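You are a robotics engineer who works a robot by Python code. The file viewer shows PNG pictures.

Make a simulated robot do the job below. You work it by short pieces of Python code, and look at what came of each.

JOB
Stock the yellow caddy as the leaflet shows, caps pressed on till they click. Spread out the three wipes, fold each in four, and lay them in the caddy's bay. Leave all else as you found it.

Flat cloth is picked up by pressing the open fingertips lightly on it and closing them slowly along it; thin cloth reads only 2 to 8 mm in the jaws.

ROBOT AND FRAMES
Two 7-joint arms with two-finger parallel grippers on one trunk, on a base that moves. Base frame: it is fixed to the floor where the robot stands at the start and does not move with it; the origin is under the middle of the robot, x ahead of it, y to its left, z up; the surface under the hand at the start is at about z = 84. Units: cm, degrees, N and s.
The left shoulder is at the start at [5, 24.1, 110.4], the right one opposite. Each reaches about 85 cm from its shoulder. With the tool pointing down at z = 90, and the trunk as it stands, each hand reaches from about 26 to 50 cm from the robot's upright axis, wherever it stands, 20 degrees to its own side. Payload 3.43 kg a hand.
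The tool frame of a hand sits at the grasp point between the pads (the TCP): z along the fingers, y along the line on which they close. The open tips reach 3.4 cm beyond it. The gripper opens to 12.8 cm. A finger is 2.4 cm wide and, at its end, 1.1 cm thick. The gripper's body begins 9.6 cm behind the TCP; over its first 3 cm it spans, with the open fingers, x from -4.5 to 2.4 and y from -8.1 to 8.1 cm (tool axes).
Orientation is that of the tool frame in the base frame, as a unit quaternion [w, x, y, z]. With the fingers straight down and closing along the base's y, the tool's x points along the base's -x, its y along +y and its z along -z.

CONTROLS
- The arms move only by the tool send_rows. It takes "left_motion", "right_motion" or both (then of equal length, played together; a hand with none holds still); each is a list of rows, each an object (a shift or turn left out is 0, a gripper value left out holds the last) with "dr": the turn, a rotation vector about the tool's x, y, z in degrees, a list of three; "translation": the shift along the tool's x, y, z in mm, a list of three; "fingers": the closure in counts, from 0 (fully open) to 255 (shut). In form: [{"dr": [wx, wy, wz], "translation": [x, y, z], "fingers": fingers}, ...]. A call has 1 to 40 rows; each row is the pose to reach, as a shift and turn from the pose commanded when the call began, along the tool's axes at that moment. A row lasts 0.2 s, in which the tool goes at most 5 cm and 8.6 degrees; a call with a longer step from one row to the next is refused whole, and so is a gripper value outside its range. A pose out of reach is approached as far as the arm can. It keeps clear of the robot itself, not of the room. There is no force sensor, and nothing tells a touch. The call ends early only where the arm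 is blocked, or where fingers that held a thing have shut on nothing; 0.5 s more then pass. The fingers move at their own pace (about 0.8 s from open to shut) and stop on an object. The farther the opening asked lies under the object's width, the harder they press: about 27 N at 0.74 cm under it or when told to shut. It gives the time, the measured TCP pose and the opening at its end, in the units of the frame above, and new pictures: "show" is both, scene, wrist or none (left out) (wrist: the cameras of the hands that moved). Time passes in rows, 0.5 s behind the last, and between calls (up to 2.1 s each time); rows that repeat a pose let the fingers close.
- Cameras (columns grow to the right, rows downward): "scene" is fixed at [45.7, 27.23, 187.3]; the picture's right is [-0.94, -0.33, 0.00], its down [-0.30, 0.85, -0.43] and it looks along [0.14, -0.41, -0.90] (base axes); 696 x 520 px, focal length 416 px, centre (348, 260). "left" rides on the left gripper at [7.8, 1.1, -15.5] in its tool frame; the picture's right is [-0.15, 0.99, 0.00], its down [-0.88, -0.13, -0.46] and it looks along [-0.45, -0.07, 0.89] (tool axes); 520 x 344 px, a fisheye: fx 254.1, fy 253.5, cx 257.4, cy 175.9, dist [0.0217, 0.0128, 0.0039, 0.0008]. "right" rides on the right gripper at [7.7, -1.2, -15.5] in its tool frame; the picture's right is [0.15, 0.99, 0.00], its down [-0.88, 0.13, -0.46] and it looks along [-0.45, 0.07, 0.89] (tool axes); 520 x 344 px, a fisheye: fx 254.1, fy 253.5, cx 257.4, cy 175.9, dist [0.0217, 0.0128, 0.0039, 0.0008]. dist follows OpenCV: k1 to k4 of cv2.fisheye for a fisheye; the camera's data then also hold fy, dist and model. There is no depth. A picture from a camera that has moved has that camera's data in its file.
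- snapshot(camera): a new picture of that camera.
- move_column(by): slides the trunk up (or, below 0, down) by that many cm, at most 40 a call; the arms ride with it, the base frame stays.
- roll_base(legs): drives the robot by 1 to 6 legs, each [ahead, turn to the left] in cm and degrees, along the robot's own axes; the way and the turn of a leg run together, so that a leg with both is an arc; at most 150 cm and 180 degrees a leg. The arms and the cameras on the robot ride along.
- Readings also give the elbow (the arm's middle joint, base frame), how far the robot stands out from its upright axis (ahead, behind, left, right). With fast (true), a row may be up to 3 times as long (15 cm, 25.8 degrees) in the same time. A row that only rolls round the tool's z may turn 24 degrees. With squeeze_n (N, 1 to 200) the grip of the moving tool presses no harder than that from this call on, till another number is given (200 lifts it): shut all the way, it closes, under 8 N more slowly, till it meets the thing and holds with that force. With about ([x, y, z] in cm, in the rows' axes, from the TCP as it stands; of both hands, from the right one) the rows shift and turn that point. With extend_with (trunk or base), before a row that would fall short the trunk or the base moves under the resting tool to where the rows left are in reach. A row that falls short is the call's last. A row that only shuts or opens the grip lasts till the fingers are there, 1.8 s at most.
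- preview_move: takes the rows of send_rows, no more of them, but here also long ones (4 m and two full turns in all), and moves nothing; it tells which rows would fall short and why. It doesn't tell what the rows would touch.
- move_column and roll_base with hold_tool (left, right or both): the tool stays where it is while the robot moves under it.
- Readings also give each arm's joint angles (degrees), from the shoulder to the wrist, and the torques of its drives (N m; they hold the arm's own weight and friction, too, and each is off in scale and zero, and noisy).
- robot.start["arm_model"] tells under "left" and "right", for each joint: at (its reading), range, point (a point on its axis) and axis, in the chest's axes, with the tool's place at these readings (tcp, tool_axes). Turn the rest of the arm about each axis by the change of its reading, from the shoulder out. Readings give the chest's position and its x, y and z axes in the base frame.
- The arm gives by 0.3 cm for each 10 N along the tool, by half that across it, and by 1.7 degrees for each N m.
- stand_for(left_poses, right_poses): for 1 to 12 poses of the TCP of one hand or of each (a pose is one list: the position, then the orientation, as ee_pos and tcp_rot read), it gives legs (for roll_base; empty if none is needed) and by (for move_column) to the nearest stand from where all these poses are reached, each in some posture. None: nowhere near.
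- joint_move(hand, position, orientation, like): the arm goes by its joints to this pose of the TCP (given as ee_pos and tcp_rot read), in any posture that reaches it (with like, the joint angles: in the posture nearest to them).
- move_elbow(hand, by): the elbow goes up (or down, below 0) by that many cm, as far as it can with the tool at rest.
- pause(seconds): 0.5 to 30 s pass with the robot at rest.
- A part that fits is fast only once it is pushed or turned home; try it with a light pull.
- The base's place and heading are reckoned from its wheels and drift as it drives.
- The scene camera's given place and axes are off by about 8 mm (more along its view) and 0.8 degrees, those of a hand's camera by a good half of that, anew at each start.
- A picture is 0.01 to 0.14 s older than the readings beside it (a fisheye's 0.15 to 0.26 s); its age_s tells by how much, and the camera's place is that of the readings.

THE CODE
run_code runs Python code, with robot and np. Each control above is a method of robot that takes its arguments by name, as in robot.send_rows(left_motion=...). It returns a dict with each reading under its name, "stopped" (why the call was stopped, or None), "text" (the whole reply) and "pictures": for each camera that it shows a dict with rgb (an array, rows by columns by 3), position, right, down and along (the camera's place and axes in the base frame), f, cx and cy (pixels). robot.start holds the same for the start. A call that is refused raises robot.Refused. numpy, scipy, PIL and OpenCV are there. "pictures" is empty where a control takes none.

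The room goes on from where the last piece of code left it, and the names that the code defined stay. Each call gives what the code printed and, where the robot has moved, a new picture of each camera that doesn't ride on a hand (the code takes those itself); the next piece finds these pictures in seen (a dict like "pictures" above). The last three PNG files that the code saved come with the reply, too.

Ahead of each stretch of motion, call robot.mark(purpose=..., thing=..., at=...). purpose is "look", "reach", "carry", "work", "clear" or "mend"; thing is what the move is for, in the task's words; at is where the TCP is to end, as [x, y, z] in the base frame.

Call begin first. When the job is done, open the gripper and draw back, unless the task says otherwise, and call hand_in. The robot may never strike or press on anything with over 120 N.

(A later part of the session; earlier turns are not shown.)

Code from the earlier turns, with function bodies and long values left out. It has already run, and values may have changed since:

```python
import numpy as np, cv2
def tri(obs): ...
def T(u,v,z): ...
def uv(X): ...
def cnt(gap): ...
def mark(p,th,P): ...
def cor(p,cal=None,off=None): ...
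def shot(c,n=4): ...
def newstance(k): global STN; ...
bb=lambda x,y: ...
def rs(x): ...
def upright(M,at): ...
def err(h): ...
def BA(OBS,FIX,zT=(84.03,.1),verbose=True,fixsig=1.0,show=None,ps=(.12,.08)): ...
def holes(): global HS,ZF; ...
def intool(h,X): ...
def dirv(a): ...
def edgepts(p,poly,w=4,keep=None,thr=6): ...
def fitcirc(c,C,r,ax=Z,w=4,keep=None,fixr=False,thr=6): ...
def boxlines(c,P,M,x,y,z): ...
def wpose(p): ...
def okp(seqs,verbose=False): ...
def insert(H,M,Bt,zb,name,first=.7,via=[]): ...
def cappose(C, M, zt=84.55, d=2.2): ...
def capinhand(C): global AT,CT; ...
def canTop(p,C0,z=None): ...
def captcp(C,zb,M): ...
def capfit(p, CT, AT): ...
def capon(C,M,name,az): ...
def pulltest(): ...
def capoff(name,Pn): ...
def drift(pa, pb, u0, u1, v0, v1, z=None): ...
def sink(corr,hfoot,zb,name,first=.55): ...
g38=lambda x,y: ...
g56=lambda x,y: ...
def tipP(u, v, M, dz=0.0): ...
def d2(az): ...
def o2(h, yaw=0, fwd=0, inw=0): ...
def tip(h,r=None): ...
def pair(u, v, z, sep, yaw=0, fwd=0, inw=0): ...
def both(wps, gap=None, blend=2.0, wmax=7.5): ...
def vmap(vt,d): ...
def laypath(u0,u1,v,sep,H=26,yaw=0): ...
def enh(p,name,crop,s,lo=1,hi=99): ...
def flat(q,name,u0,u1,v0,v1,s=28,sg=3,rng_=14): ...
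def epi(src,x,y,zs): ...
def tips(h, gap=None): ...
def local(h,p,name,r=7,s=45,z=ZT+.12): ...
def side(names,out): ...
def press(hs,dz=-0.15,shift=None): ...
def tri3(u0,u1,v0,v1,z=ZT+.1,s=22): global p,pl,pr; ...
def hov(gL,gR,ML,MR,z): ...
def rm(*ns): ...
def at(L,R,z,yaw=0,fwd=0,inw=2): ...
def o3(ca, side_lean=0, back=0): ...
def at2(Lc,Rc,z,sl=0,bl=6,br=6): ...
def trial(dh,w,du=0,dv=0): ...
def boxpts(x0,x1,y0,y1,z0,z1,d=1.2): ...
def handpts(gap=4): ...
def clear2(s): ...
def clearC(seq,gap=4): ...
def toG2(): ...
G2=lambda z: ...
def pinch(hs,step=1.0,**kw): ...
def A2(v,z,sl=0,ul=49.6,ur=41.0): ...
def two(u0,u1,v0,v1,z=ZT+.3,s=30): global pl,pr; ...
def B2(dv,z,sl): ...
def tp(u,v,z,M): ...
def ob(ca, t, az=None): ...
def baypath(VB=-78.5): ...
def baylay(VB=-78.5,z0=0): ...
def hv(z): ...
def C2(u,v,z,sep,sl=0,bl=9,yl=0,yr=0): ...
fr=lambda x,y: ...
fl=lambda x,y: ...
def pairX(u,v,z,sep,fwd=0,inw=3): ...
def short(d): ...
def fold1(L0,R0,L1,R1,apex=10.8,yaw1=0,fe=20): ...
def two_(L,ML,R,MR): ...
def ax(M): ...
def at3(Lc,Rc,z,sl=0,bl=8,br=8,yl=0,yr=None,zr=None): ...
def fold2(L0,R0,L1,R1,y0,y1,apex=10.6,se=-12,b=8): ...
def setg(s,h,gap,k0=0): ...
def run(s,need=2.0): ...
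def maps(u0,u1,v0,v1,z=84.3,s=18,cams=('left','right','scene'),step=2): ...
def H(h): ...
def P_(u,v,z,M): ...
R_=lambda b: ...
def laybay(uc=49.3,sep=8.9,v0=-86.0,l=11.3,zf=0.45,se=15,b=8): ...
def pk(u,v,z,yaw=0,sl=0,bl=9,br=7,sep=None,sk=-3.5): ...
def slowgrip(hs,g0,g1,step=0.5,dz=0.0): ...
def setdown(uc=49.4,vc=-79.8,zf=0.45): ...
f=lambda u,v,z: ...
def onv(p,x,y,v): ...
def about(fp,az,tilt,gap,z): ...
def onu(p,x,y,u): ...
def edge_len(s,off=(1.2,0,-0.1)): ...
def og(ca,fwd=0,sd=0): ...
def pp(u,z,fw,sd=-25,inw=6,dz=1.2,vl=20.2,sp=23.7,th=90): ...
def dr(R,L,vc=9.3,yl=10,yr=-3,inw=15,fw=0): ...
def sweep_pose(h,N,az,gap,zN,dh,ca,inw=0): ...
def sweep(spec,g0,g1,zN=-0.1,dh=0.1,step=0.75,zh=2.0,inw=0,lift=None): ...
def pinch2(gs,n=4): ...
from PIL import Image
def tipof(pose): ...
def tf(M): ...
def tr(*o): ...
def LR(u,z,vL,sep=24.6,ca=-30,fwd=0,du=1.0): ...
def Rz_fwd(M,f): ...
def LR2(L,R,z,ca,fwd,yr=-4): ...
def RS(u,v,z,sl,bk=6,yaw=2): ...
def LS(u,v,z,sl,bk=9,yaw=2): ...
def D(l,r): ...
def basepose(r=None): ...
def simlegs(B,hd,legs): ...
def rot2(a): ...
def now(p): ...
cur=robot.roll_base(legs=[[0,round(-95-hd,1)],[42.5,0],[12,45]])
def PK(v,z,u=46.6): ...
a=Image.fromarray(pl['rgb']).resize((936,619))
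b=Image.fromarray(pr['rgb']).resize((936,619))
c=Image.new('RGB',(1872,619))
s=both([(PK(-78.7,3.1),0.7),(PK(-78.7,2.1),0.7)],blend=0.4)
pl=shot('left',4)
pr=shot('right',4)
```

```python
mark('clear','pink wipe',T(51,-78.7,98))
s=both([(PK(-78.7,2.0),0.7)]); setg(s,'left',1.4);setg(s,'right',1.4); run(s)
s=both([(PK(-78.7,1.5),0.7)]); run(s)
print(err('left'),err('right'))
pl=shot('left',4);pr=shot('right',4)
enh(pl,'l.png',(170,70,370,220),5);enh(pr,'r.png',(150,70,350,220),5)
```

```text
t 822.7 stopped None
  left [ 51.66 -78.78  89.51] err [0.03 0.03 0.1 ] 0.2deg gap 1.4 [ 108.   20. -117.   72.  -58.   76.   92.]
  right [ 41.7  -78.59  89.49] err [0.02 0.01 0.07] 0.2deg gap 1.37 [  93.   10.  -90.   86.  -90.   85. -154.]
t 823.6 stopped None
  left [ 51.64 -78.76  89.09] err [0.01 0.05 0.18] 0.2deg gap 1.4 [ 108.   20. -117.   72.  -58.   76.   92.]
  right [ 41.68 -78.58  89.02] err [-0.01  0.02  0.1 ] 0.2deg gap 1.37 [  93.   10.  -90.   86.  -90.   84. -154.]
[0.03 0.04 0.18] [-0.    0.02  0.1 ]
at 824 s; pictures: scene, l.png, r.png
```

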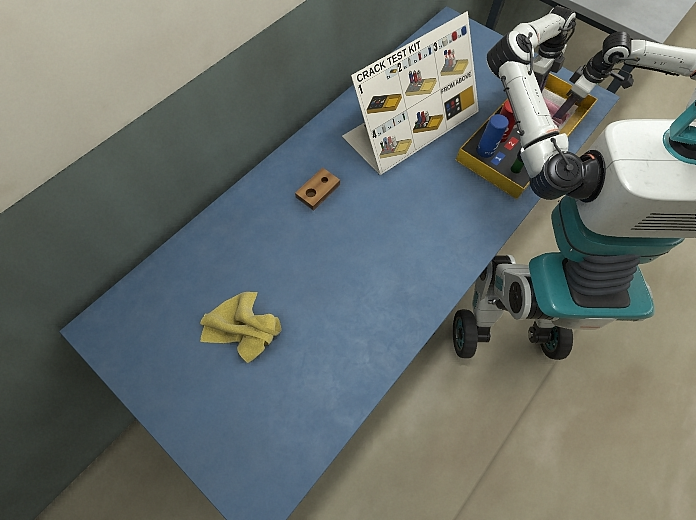

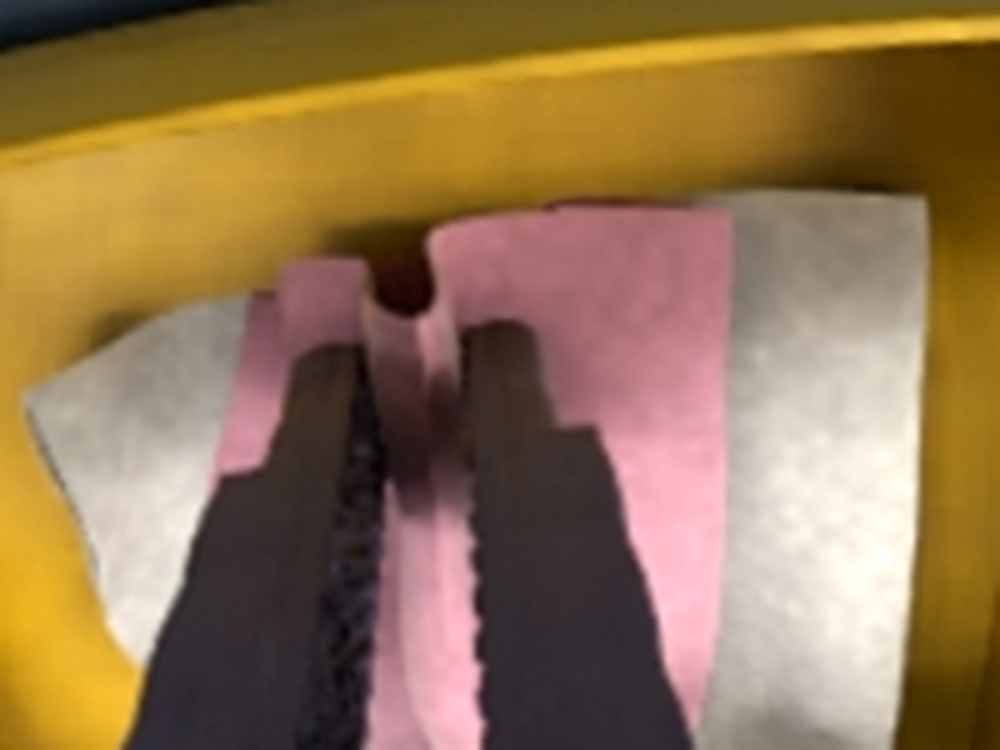

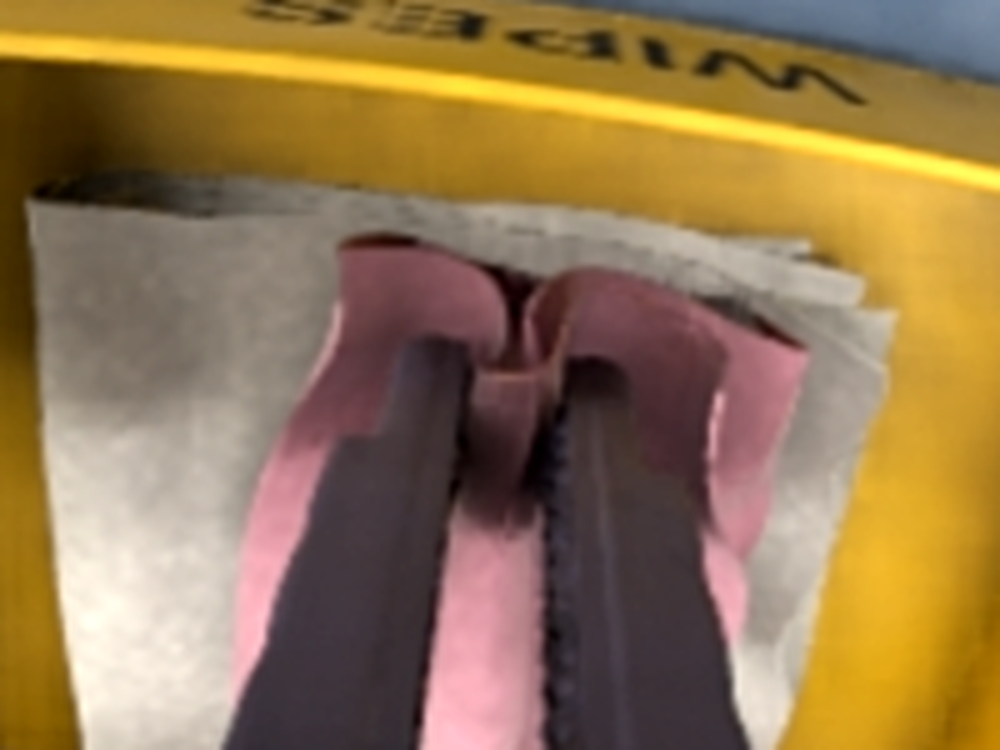

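```python
slowgrip(('left','right'),1.4,7.8,step=1.6)
print(err('left'),err('right'))
s=both([(PK(-78.7,4.0),1.2),(PK(-78.9,9.0),2.5)]); run(s)
maps(34,60,-92,-66,z=85.6,cams=('left','right'),s=26)
a=Image.fromarray(pl['rgb']).resize((936,619));b=Image.fromarray(pr['rgb']).resize((936,619))
c=Image.new('RGB',(1872,619));c.paste(a,(0,0));c.paste(b,(936,0));c.save('w.png')
```

```text
t 838.0 stopped None
  left [ 51.62 -78.79  88.9 ] err [-0.01  0.02 -0.01] 0.3deg gap 7.78 [ 108.   20. -117.   72.  -58.   76.   92.]
  right [ 41.67 -78.58  88.99] err [-0.02  0.01  0.07] 0.3deg gap 7.73 [  93.   10.  -90.   86.  -90.   85. -154.]
[-0.    0.02 -0.01] [-0.01  0.02  0.07]
t 839.7 stopped None
  left [ 51.58 -78.97  96.47] err [-0.05  0.03  0.06] 0.3deg gap 7.78 [ 114.   19. -116.   69.  -53.   84.   92.]
  right [ 41.73 -78.79  96.42] err [ 0.04  0.   -0.  ] 0.3deg gap 7.76 [  99.    9.  -85.   83.  -85.   91. -155.]
at 840 s; pictures: scene, abc.png, w.png
```

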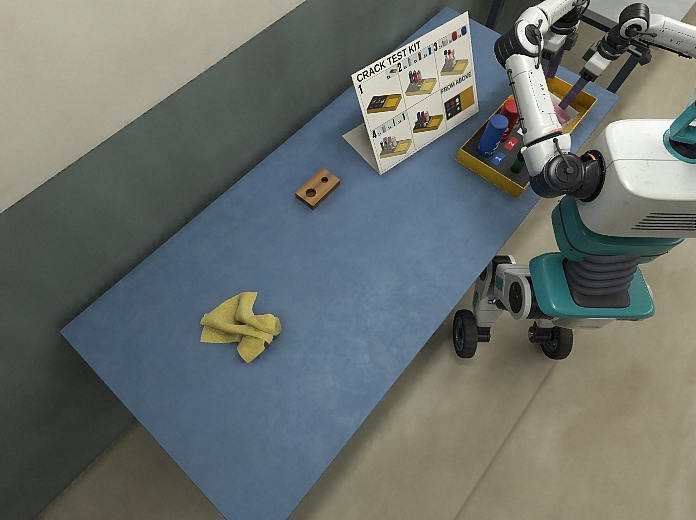

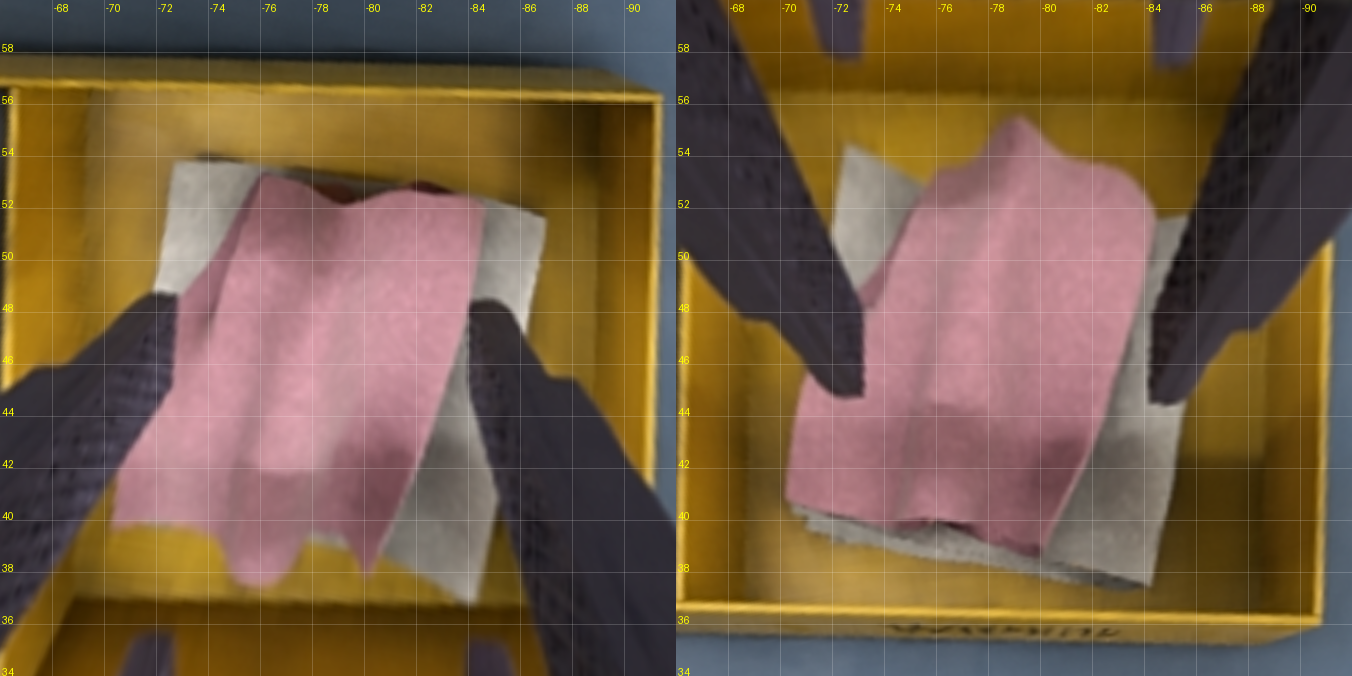

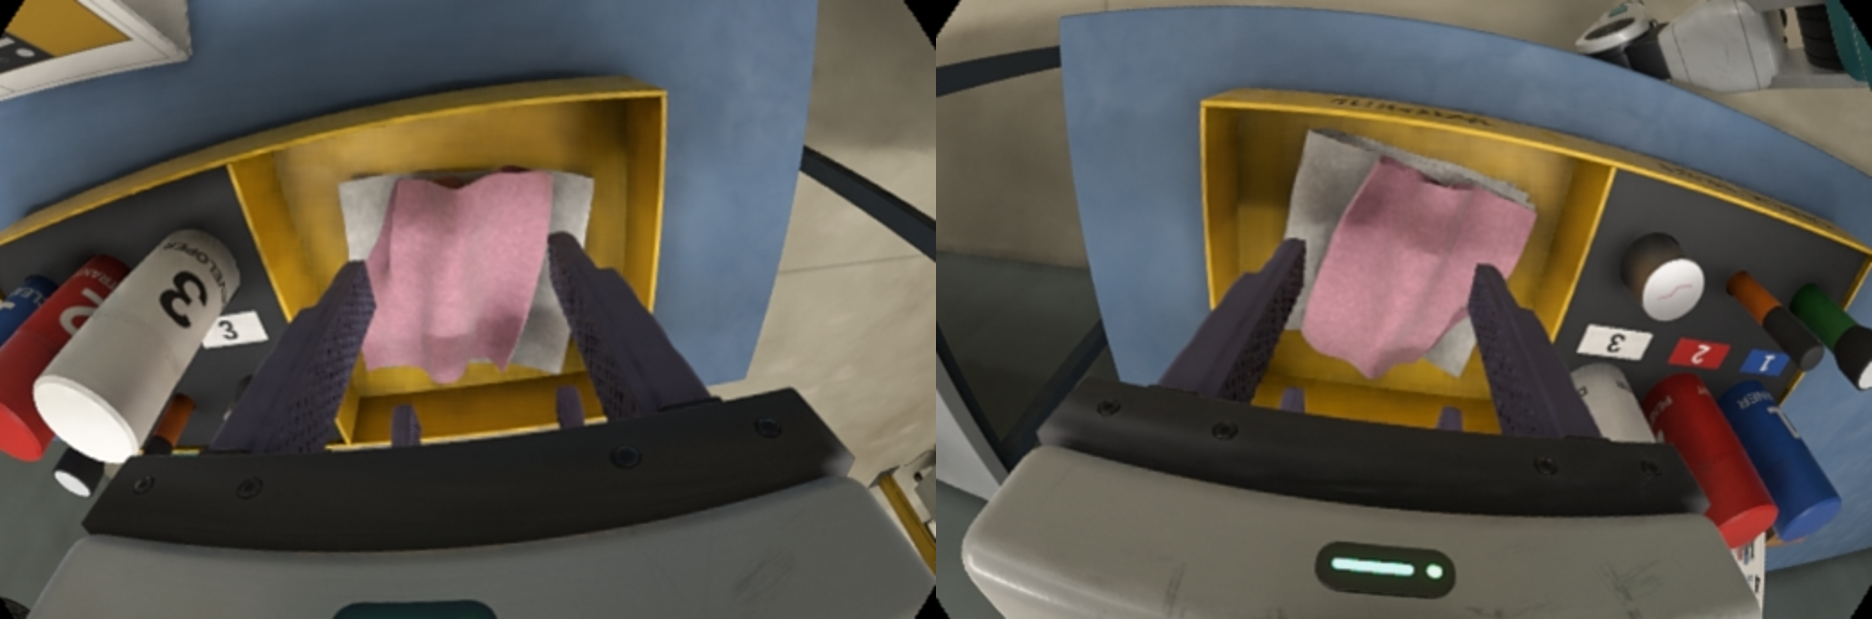

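```python
pl=shot('left',8);pr=shot('right',8)
enh(pl,'l.png',(180,80,340,225),7);enh(pr,'r.png',(185,60,345,220),7)
```

```text
at 840 s; pictures: l.png, r.png
```

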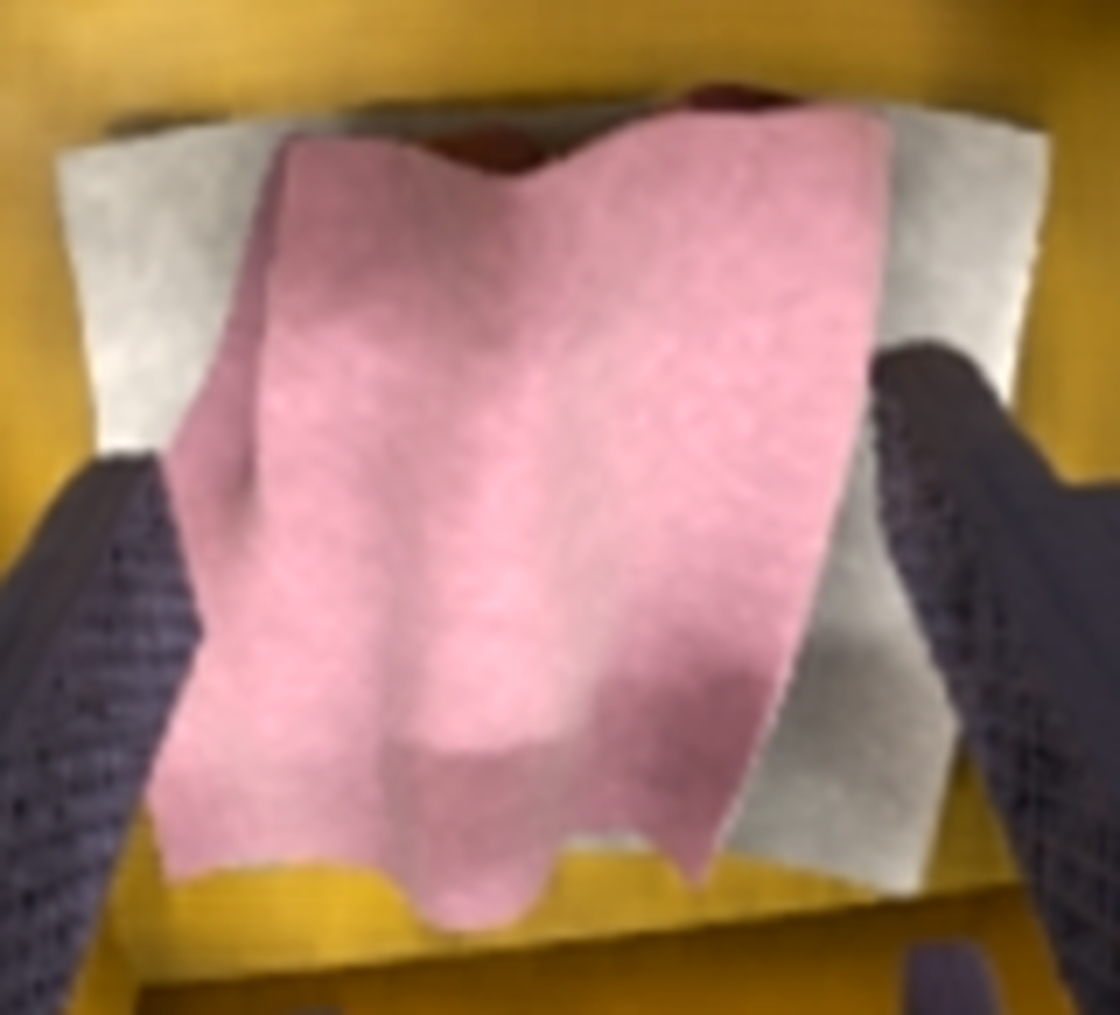

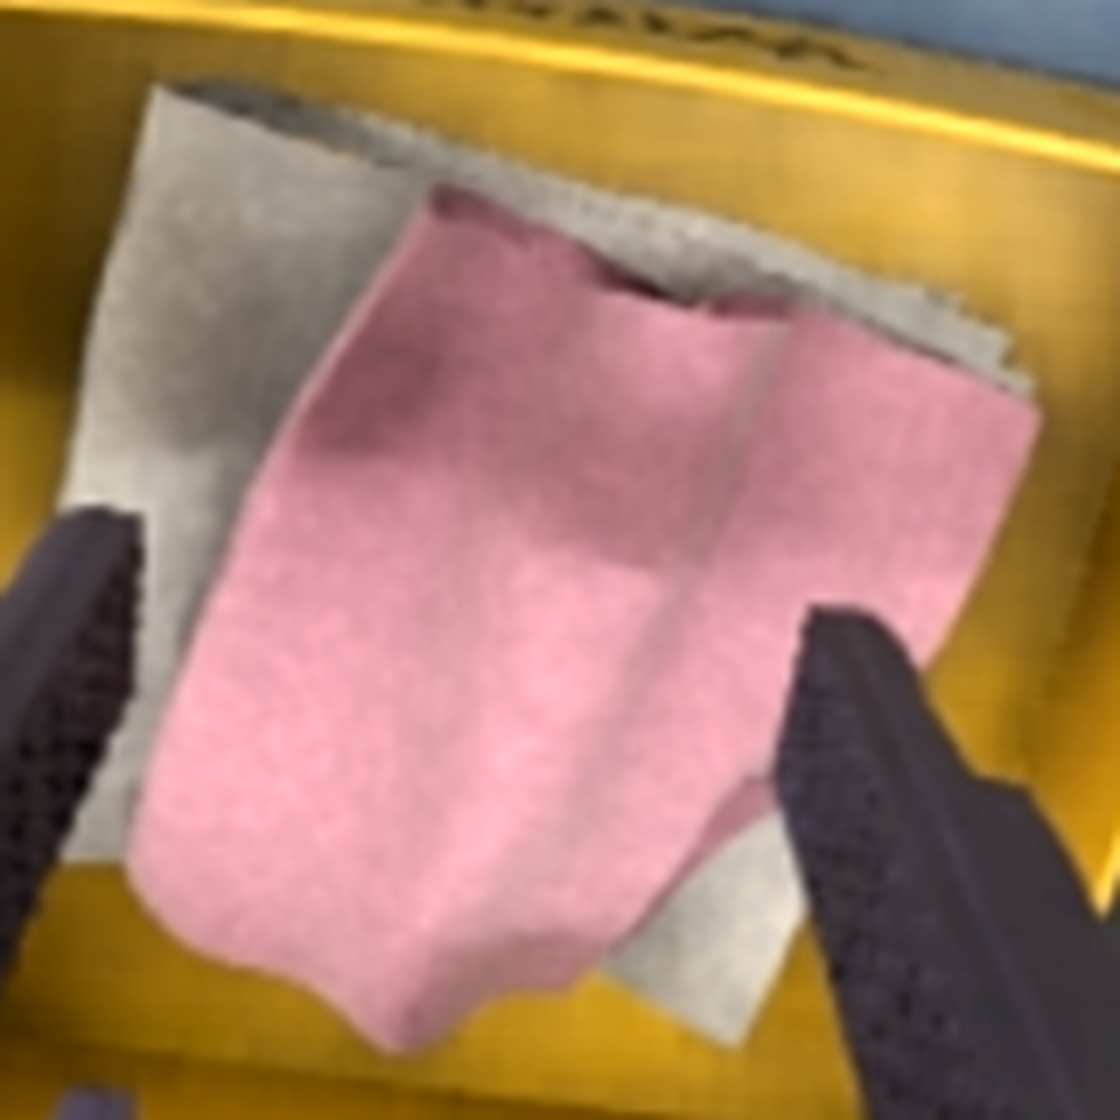

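```python
cl,cr=cor(pl),cor(pr)
def Lx(x,y): return (cl,180+x/7,80+y/7)
def Rx(x,y): return (cr,185+x/7,60+y/7)
for n,a,b in [('far-left',Lx(290,140),Rx(575,985)),('far ridge',Lx(515,175),Rx(400,1050)),('far-right',Lx(885,115),Rx(130,870)),('far-right2',Lx(800,110),Rx(200,945)),('near-left',Lx(175,880),Rx(1040,410)),('near ridge',Lx(470,930),Rx(690,310)),('near-right',Lx(697,885),Rx(430,205)),('grey far-left',Lx(57,155),Rx(735,1047)),('grey near-right',Lx(918,890),Rx(155,88)),('kink',Lx(255,520),Rx(765,775))]:
    print(n,tr(a,b),tri([a,b])[1] if isinstance(tri([a,b]),tuple) else '')
```

```text
far-left [ 53.24 -76.03  85.69] [0.17, 0.17]
far ridge [ 53.06 -79.21  88.23] [0.2, 0.2]
far-right [ 52.05 -84.54  85.27] [0.15, 0.15]
far-right2 [ 52.71 -83.09  86.41] [0.24, 0.24]
near-left [ 40.45 -70.7   86.57] [0.17, 0.17]
near ridge [ 39.41 -76.18  87.68] [0.02, 0.02]
near-right [ 38.67 -80.08  86.54] [0.11, 0.11]
grey far-left [ 53.9  -72.83  86.24] [0.15, 0.15]
grey near-right [ 37.41 -84.17  86.19] [0.1, 0.1]
kink [ 47.53 -73.89  86.5 ] [0.44, 0.44]
at 840 s; pictures: none, as the robot has not moved
```

```python
def PQ(z,u=46.6,v=-77.7,yaw=-12): return pk(u,v,z,yaw,0,9,7,sep=9,sk=0)
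s=both([(PQ(5.5),2.0),(PQ(1.8),1.2)])
setg(s,'left',5.2);setg(s,'right',5.2)
print(clear2(s))
mark('mend','pink wipe',T(51,-78.6,89.2))
run(s)
print(err('left'),err('right'))
pl=shot('left',4);pr=shot('right',4)
enh(pl,'l.png',(160,70,360,220),5);enh(pr,'r.png',(150,70,350,220),5)
```

```text
[3. 3. 3. 3. 3. 3. 3.]
t 841.4 stopped None
  left [ 51.53 -78.71  89.25] err [0.01 0.04 0.04] 0.3deg gap 5.18 [ 107.   19. -116.   70.  -58.   78.   82.]
  right [ 41.79 -76.64  89.28] err [0.   0.04 0.06] 0.1deg gap 5.24 [  94.    8.  -90.   88.  -91.   85. -139.]
[0.02 0.03 0.04] [0.02 0.04 0.06]
at 842 s; pictures: scene, l.png, r.png
```

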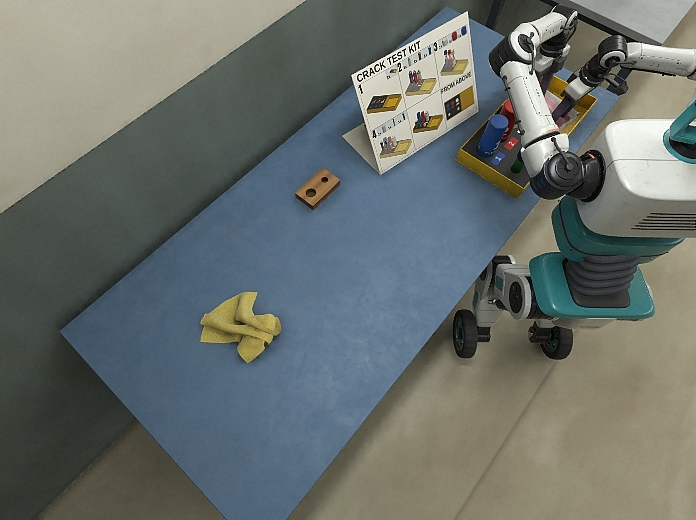

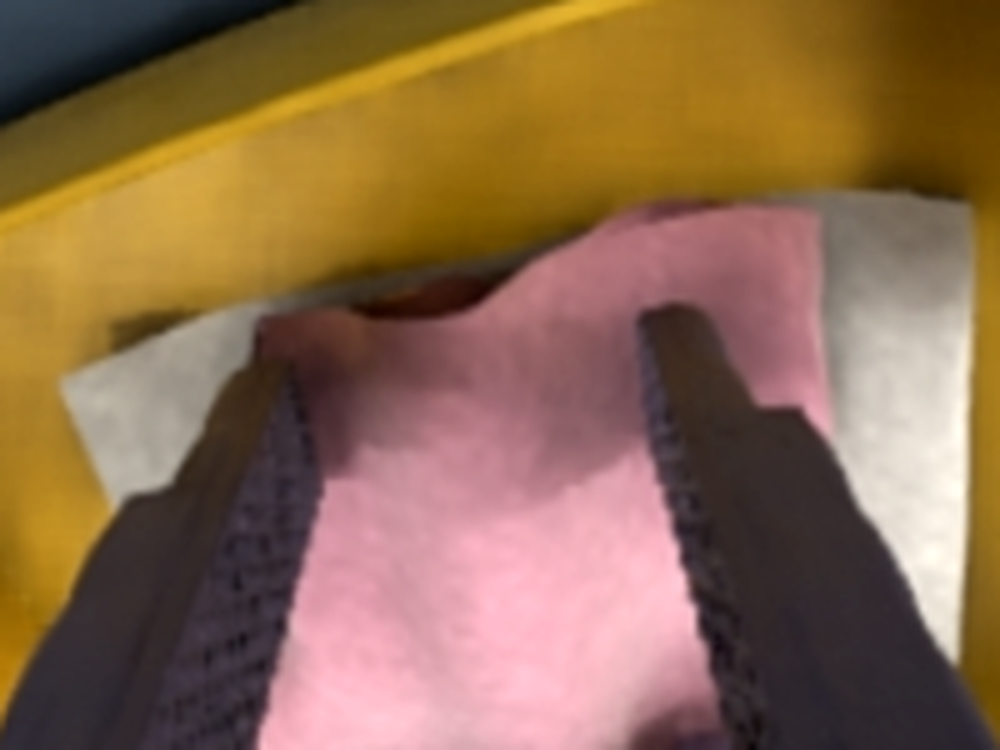

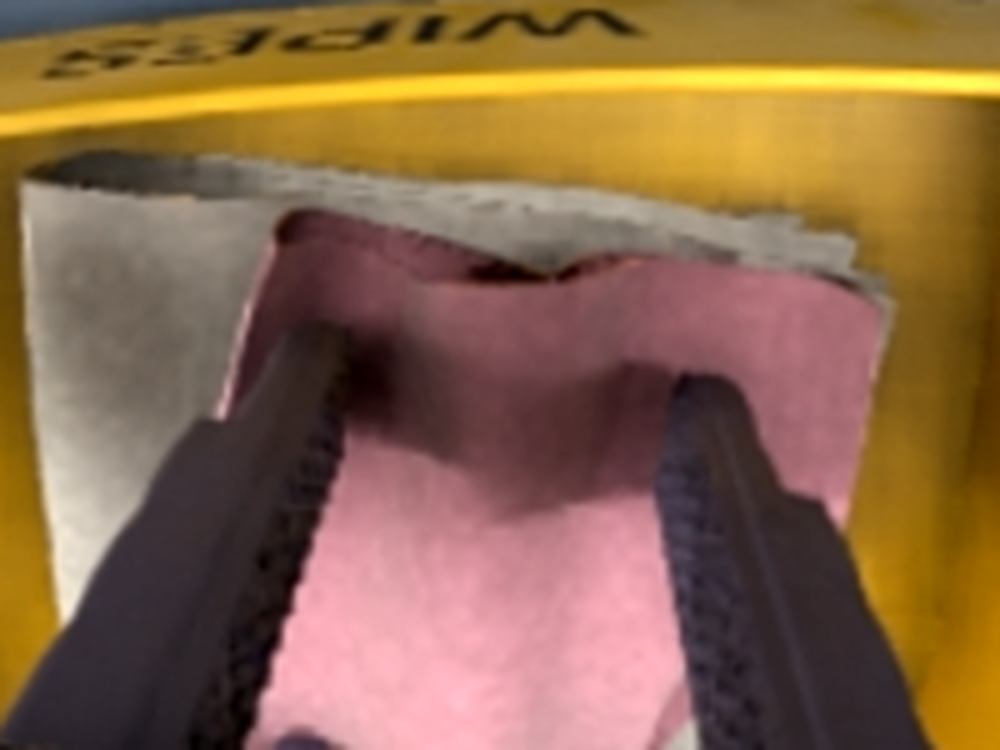

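```python
s=both([(PQ(1.6),0.8)]); run(s)
print(err('left'),err('right'))
pinch2({'left':5.2,'right':5.2},3)
s=both([(PQ(3.5),0.8),(PQ(8.5,yaw=-8),1.5)]); run(s)
pl=shot('left',4);pr=shot('right',4)
enh(pl,'l.png',(160,60,360,220),5);enh(pr,'r.png',(150,60,350,220),5)
```

```text
t 842.2 stopped None
  left [ 51.53 -78.71  89.04] err [0.01 0.04 0.03] 0.2deg gap 5.18 [ 107.   19. -116.   70.  -58.   78.   82.]
  right [ 41.79 -76.66  89.06] err [-0.    0.02  0.04] 0.1deg gap 5.24 [  93.    8.  -90.   88.  -91.   85. -139.]
[0.02 0.03 0.03] [0.01 0.02 0.04]
t 849.2 stopped None
  left [ 51.54 -78.72  89.06] err [0.02 0.03 0.05] 0.3deg gap 0.67 [ 107.   19. -116.   70.  -58.   78.   82.]
  right [ 41.76 -76.68  89.08] err [-0.04 -0.    0.06] 0.1deg gap 0.45 [  93.    8.  -90.   88.  -91.   85. -139.]
t 851.3 stopped None
  left [ 51.58 -78.42  95.96] err [-0.   -0.02  0.05] 0.2deg gap 0.62 [ 113.   20. -114.   70.  -55.   85.   86.]
  right [ 41.75 -77.03  95.89] err [ 0.01 -0.02 -0.03] 0.3deg gap 0.45 [  99.    8.  -85.   85.  -86.   91. -145.]
at 851 s; pictures: scene, l.png, r.png
```

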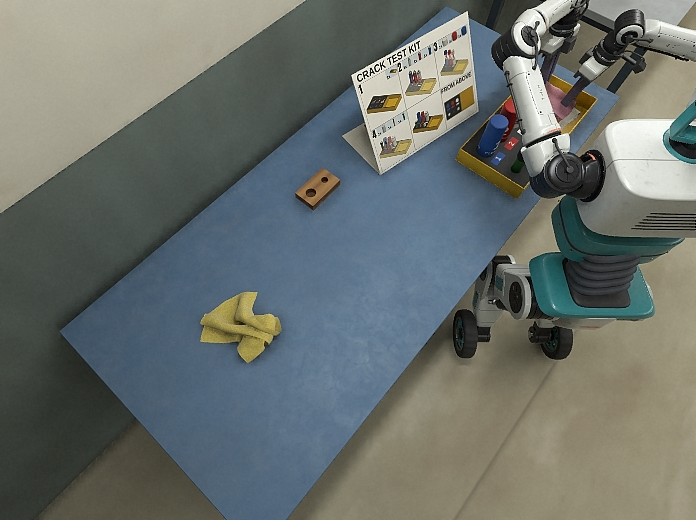

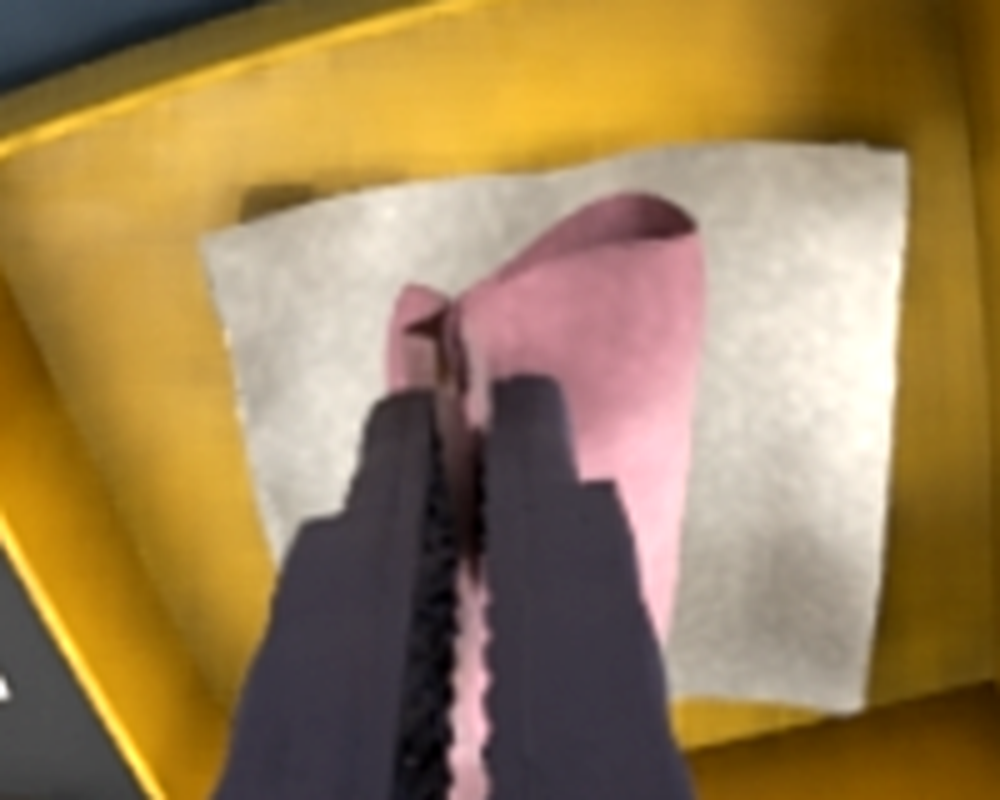

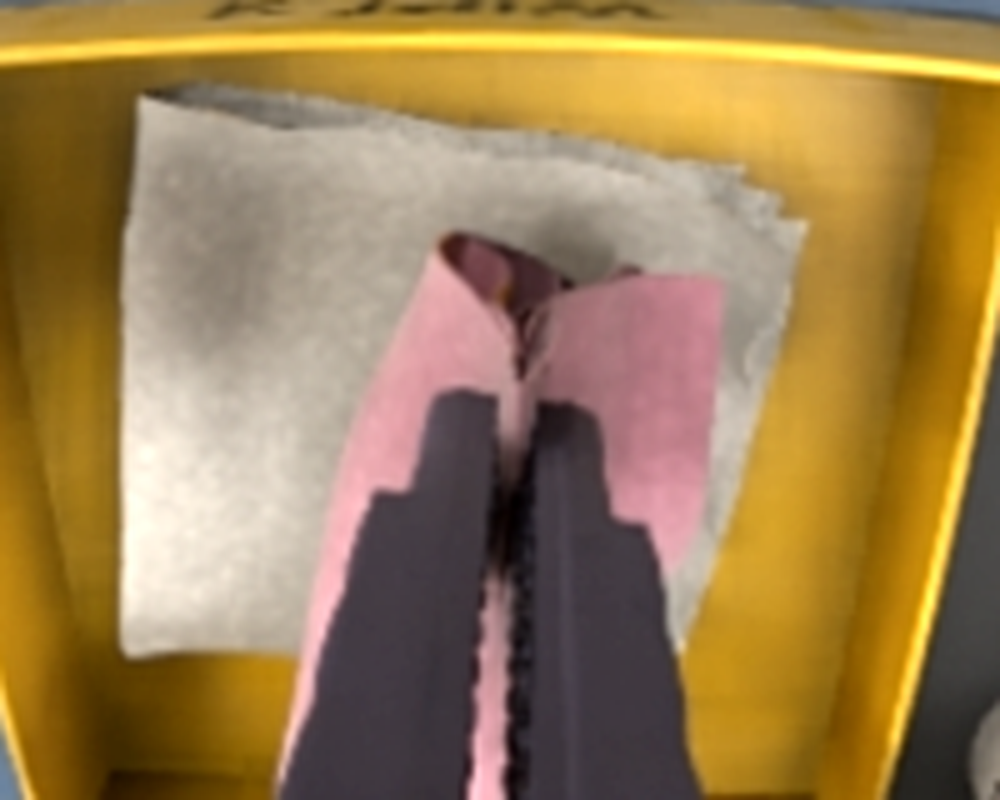

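```python
B,hd=basepose()
c=B+46*np.array([np.cos(np.radians(hd)),np.sin(np.radians(hd))])
s=both([(PQ(15,u=45,v=-78.5,yaw=-15),2.5),(pk(c[0],c[1],26,hd+5,0,9,7,sep=9,sk=0),2.5)],wmax=5)
print(c,clear2(s))
mark('mend','pink wipe',T(49.4,-21.2,89))
r=run(s)
print(cur['stands out'],uv(np.array(cur['left_elbow'])))
```

```text
[ 38.43 -80.  ] [3.  3.  3.  2.9 2.8 2.7 2.7 2.7 2.8 3.  3. ]
t 853.9 stopped None
  left [ 41.85 -83.61 113.46] err [-0.07  0.01  0.05] 0.1deg gap 0.62 [ 124.  -14. -121.   20.  -36.  115.   40.]
  right [ 35.02 -76.41 113.39] err [-0.01  0.04 -0.03] 0.2deg gap 0.42 [ 125.   12.  -85.   83.  -63.  102. -109.]
[64.0, 28.0, 30.0, 34.0] [ 39.95 -58.51 125.9 ]
at 854 s; pictures: scene
```

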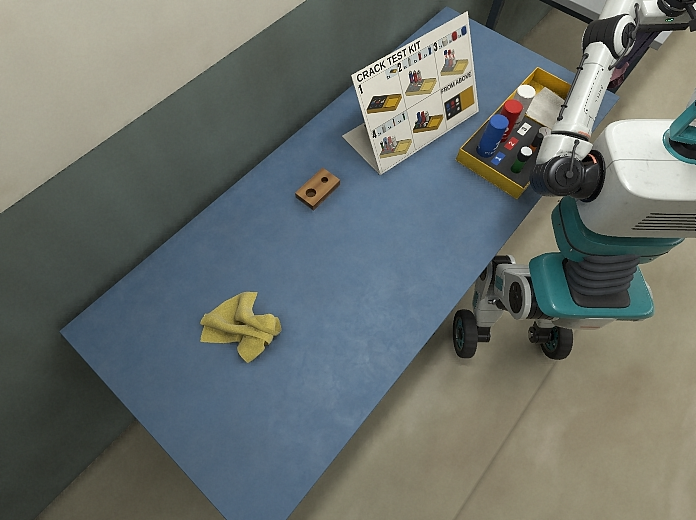

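```python
cur=robot.roll_base(legs=[[0,81]]); newstance(12)
print(cur['stopped'],basepose(),cur['left_finger_gap'],cur['right_finger_gap'],tip('left'),tip('right'))
maps(28,72,-50,0,z=84.1,cams=('left','right','scene'),s=12)
```

```text
None (array([  9.19, -44.1 ]), np.float64(30.13294033438241)) 0.62 0.42 [ 52.99 -18.45 110.06] [ 45.65 -23.62 110.03]
at 859 s; pictures: scene, abc.png
```

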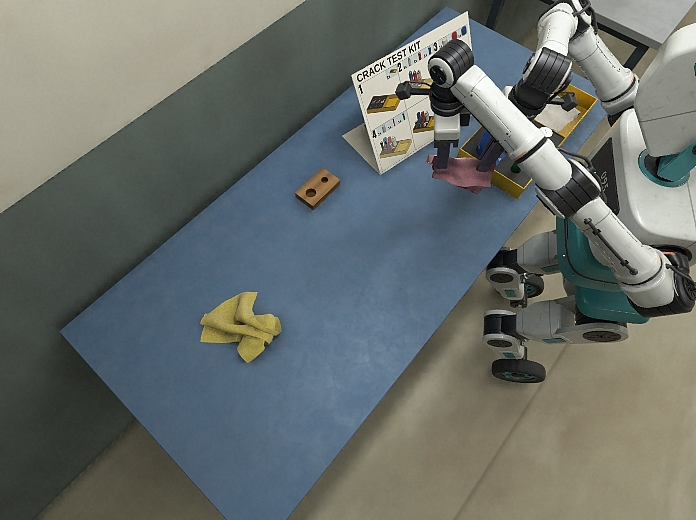

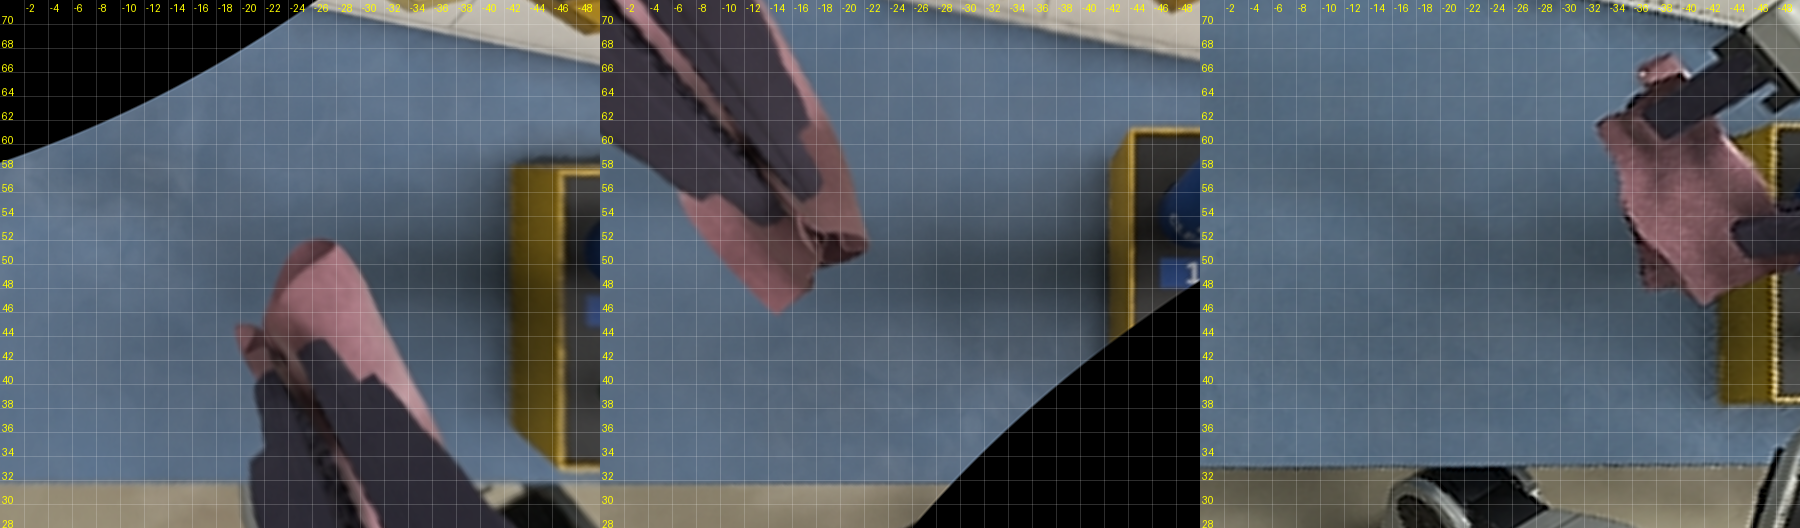

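```python
C0=np.array([47.5,-20.5]);YW=35
def W(a,b): return C0+rot2(YW)@np.array([a,b])
def PW(a,b,z,sl=0,yaw=0,sep=9): 
    p=W(a,b); return pk(p[0],p[1],z,YW+yaw,sl,9,7,sep=sep,sk=0)
print(type(s),type(s['left']),len(s['left']),[type(x) for x in s['left'][0]],s['left'][0][2:] )
s=both([(PW(0,1.2,12),3.5),(PW(0,1.2,5.4),2.0),(PW(0,-1.2,3.3),0.8),(PW(0,0,2.0),0.8),(PW(0,0,1.1),0.7)],blend=0.5)
run(s)
pl=shot('left',4);pr=shot('right',4)
enh(pl,'l.png',(160,60,360,220),5);enh(pr,'r.png',(150,60,350,220),5)
```

```text
<class 'dict'> <class 'list'> 11 [<class 'numpy.ndarray'>, <class 'numpy.ndarray'>, <class 'int'>] (255,)
t 863.2 stopped None
  left [ 51.61 -17.61  88.54] err [-0.02  0.01  0.03] 0.2deg gap 0.62 [ 113.    1. -127.   67.  -44.   75.   53.]
  right [ 43.46 -23.28  88.57] err [-0.01  0.04  0.05] 0.2deg gap 0.42 [ 105.   12. -102.  105.  -85.   77.  -94.]
at 863 s; pictures: scene, l.png, r.png
```

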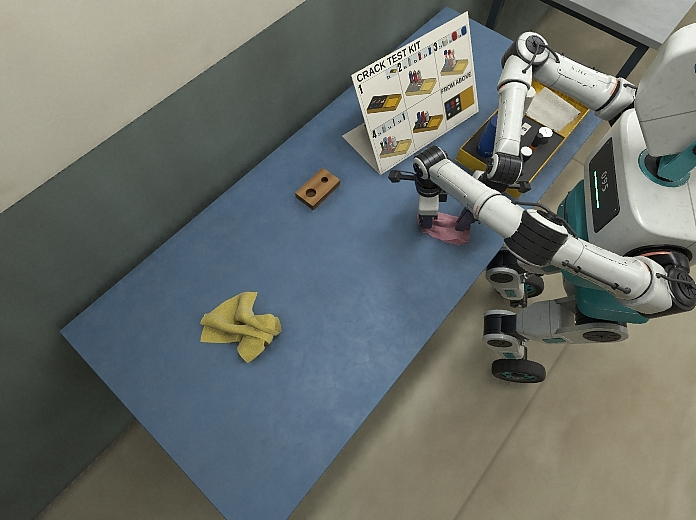

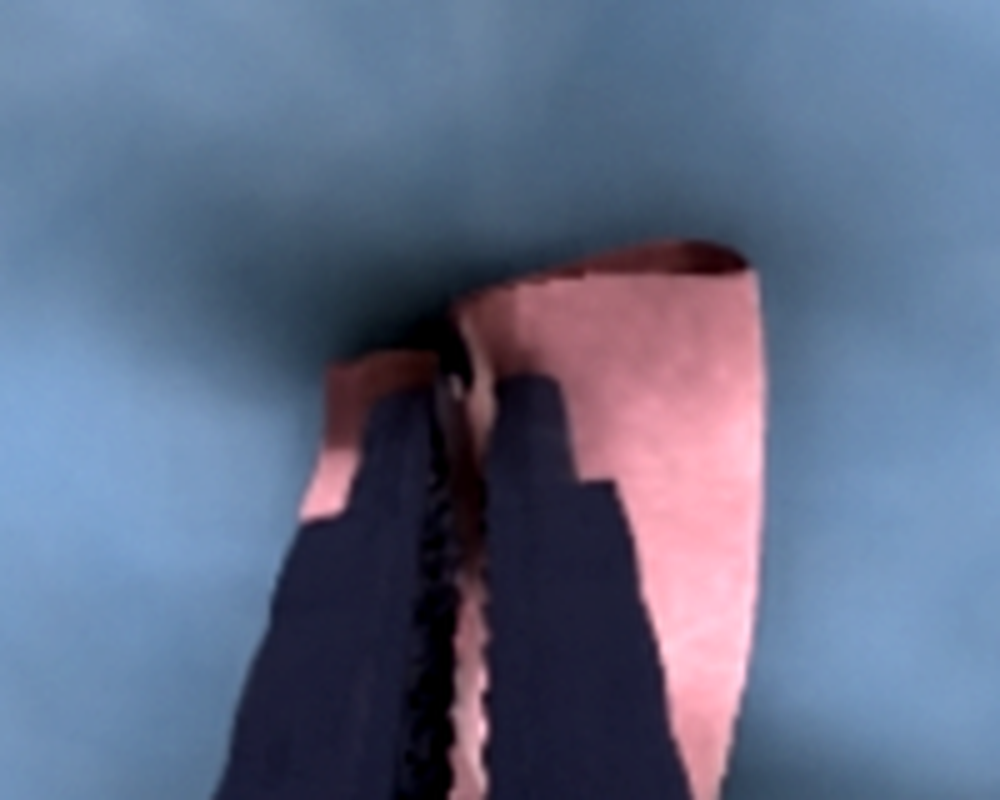

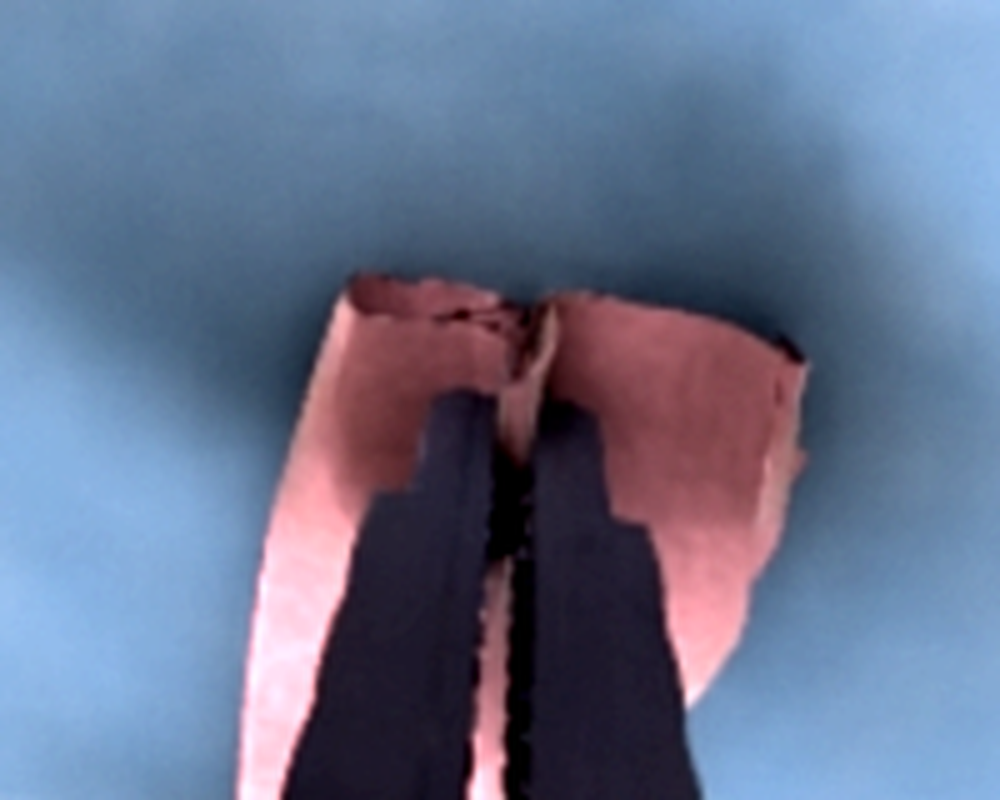

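```python
def openflow(posefn,z0,z1,g0,g1,n,hs=('left','right')):
    s={h:[] for h in hs}
    for k in range(1,n+1):
        d=posefn(z0+(z1-z0)*k/n)
        for h in hs:
            gg=lambda g:(g[h] if isinstance(g,dict) else g)
            s[h].append((d[h][0],d[h][1],cnt(gg(g0)+(gg(g1)-gg(g0))*k/n)))
    return s
s=both([(PW(0,0,1.0),0.7)]); setg(s,'left',1.4);setg(s,'right',1.3); run(s)
s=both([(PW(0,0,0.3),0.5)]); run(s)
s=openflow(lambda z:PW(0,0,z),0.3,0.15,1.4,{'left':9.5,'right':8.0},10); run(s)
s=both([(PW(0,0,2.0),1.0),(PW(0,0,6.0),2.5)]); run(s)
maps(34,62,-34,-6,z=84.5,cams=('left','right'),s=24)
enh(pl,'l.png',(140,50,380,230),4);enh(pr,'r.png',(140,50,380,230),4)
```

```text
t 864.2 stopped None
  left [ 51.59 -17.62  88.47] err [-0.03 -0.    0.06] 0.2deg gap 1.43 [ 113.    1. -127.   67.  -44.   74.   53.]
  right [ 43.44 -23.28  88.47] err [-0.03  0.04  0.05] 0.2deg gap 1.34 [ 105.   12. -103.  105.  -85.   77.  -94.]
t 865.2 stopped None
  left [ 51.61 -17.61  87.92] err [-0.02  0.01  0.21] 0.2deg gap 1.43 [ 112.    1. -128.   67.  -45.   74.   53.]
  right [ 43.45 -23.29  87.95] err [-0.02  0.03  0.23] 0.3deg gap 1.34 [ 104.   12. -103.  105.  -86.   76.  -93.]
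t 869.6 stopped None
  left [ 51.67 -17.6   87.84] err [0.05 0.01 0.28] 0.1deg gap 9.44 [ 112.    1. -128.   67.  -45.   74.   53.]
  right [ 43.43 -23.3   87.81] err [-0.05  0.02  0.24] 0.4deg gap 8.01 [ 104.   12. -103.  105.  -86.   76.  -93.]
t 871.1 stopped None
  left [ 51.57 -17.56  93.46] err [-0.05  0.06  0.05] 0.4deg gap 9.46 [ 117.    2. -124.   66.  -43.   80.   53.]
  right [ 43.48 -23.32  93.46] err [ 0.   -0.    0.04] 0.3deg gap 8.01 [109.  13. -98. 103. -80.  82. -96.]
at 871 s; pictures: scene, abc.png, l.png, r.png
```

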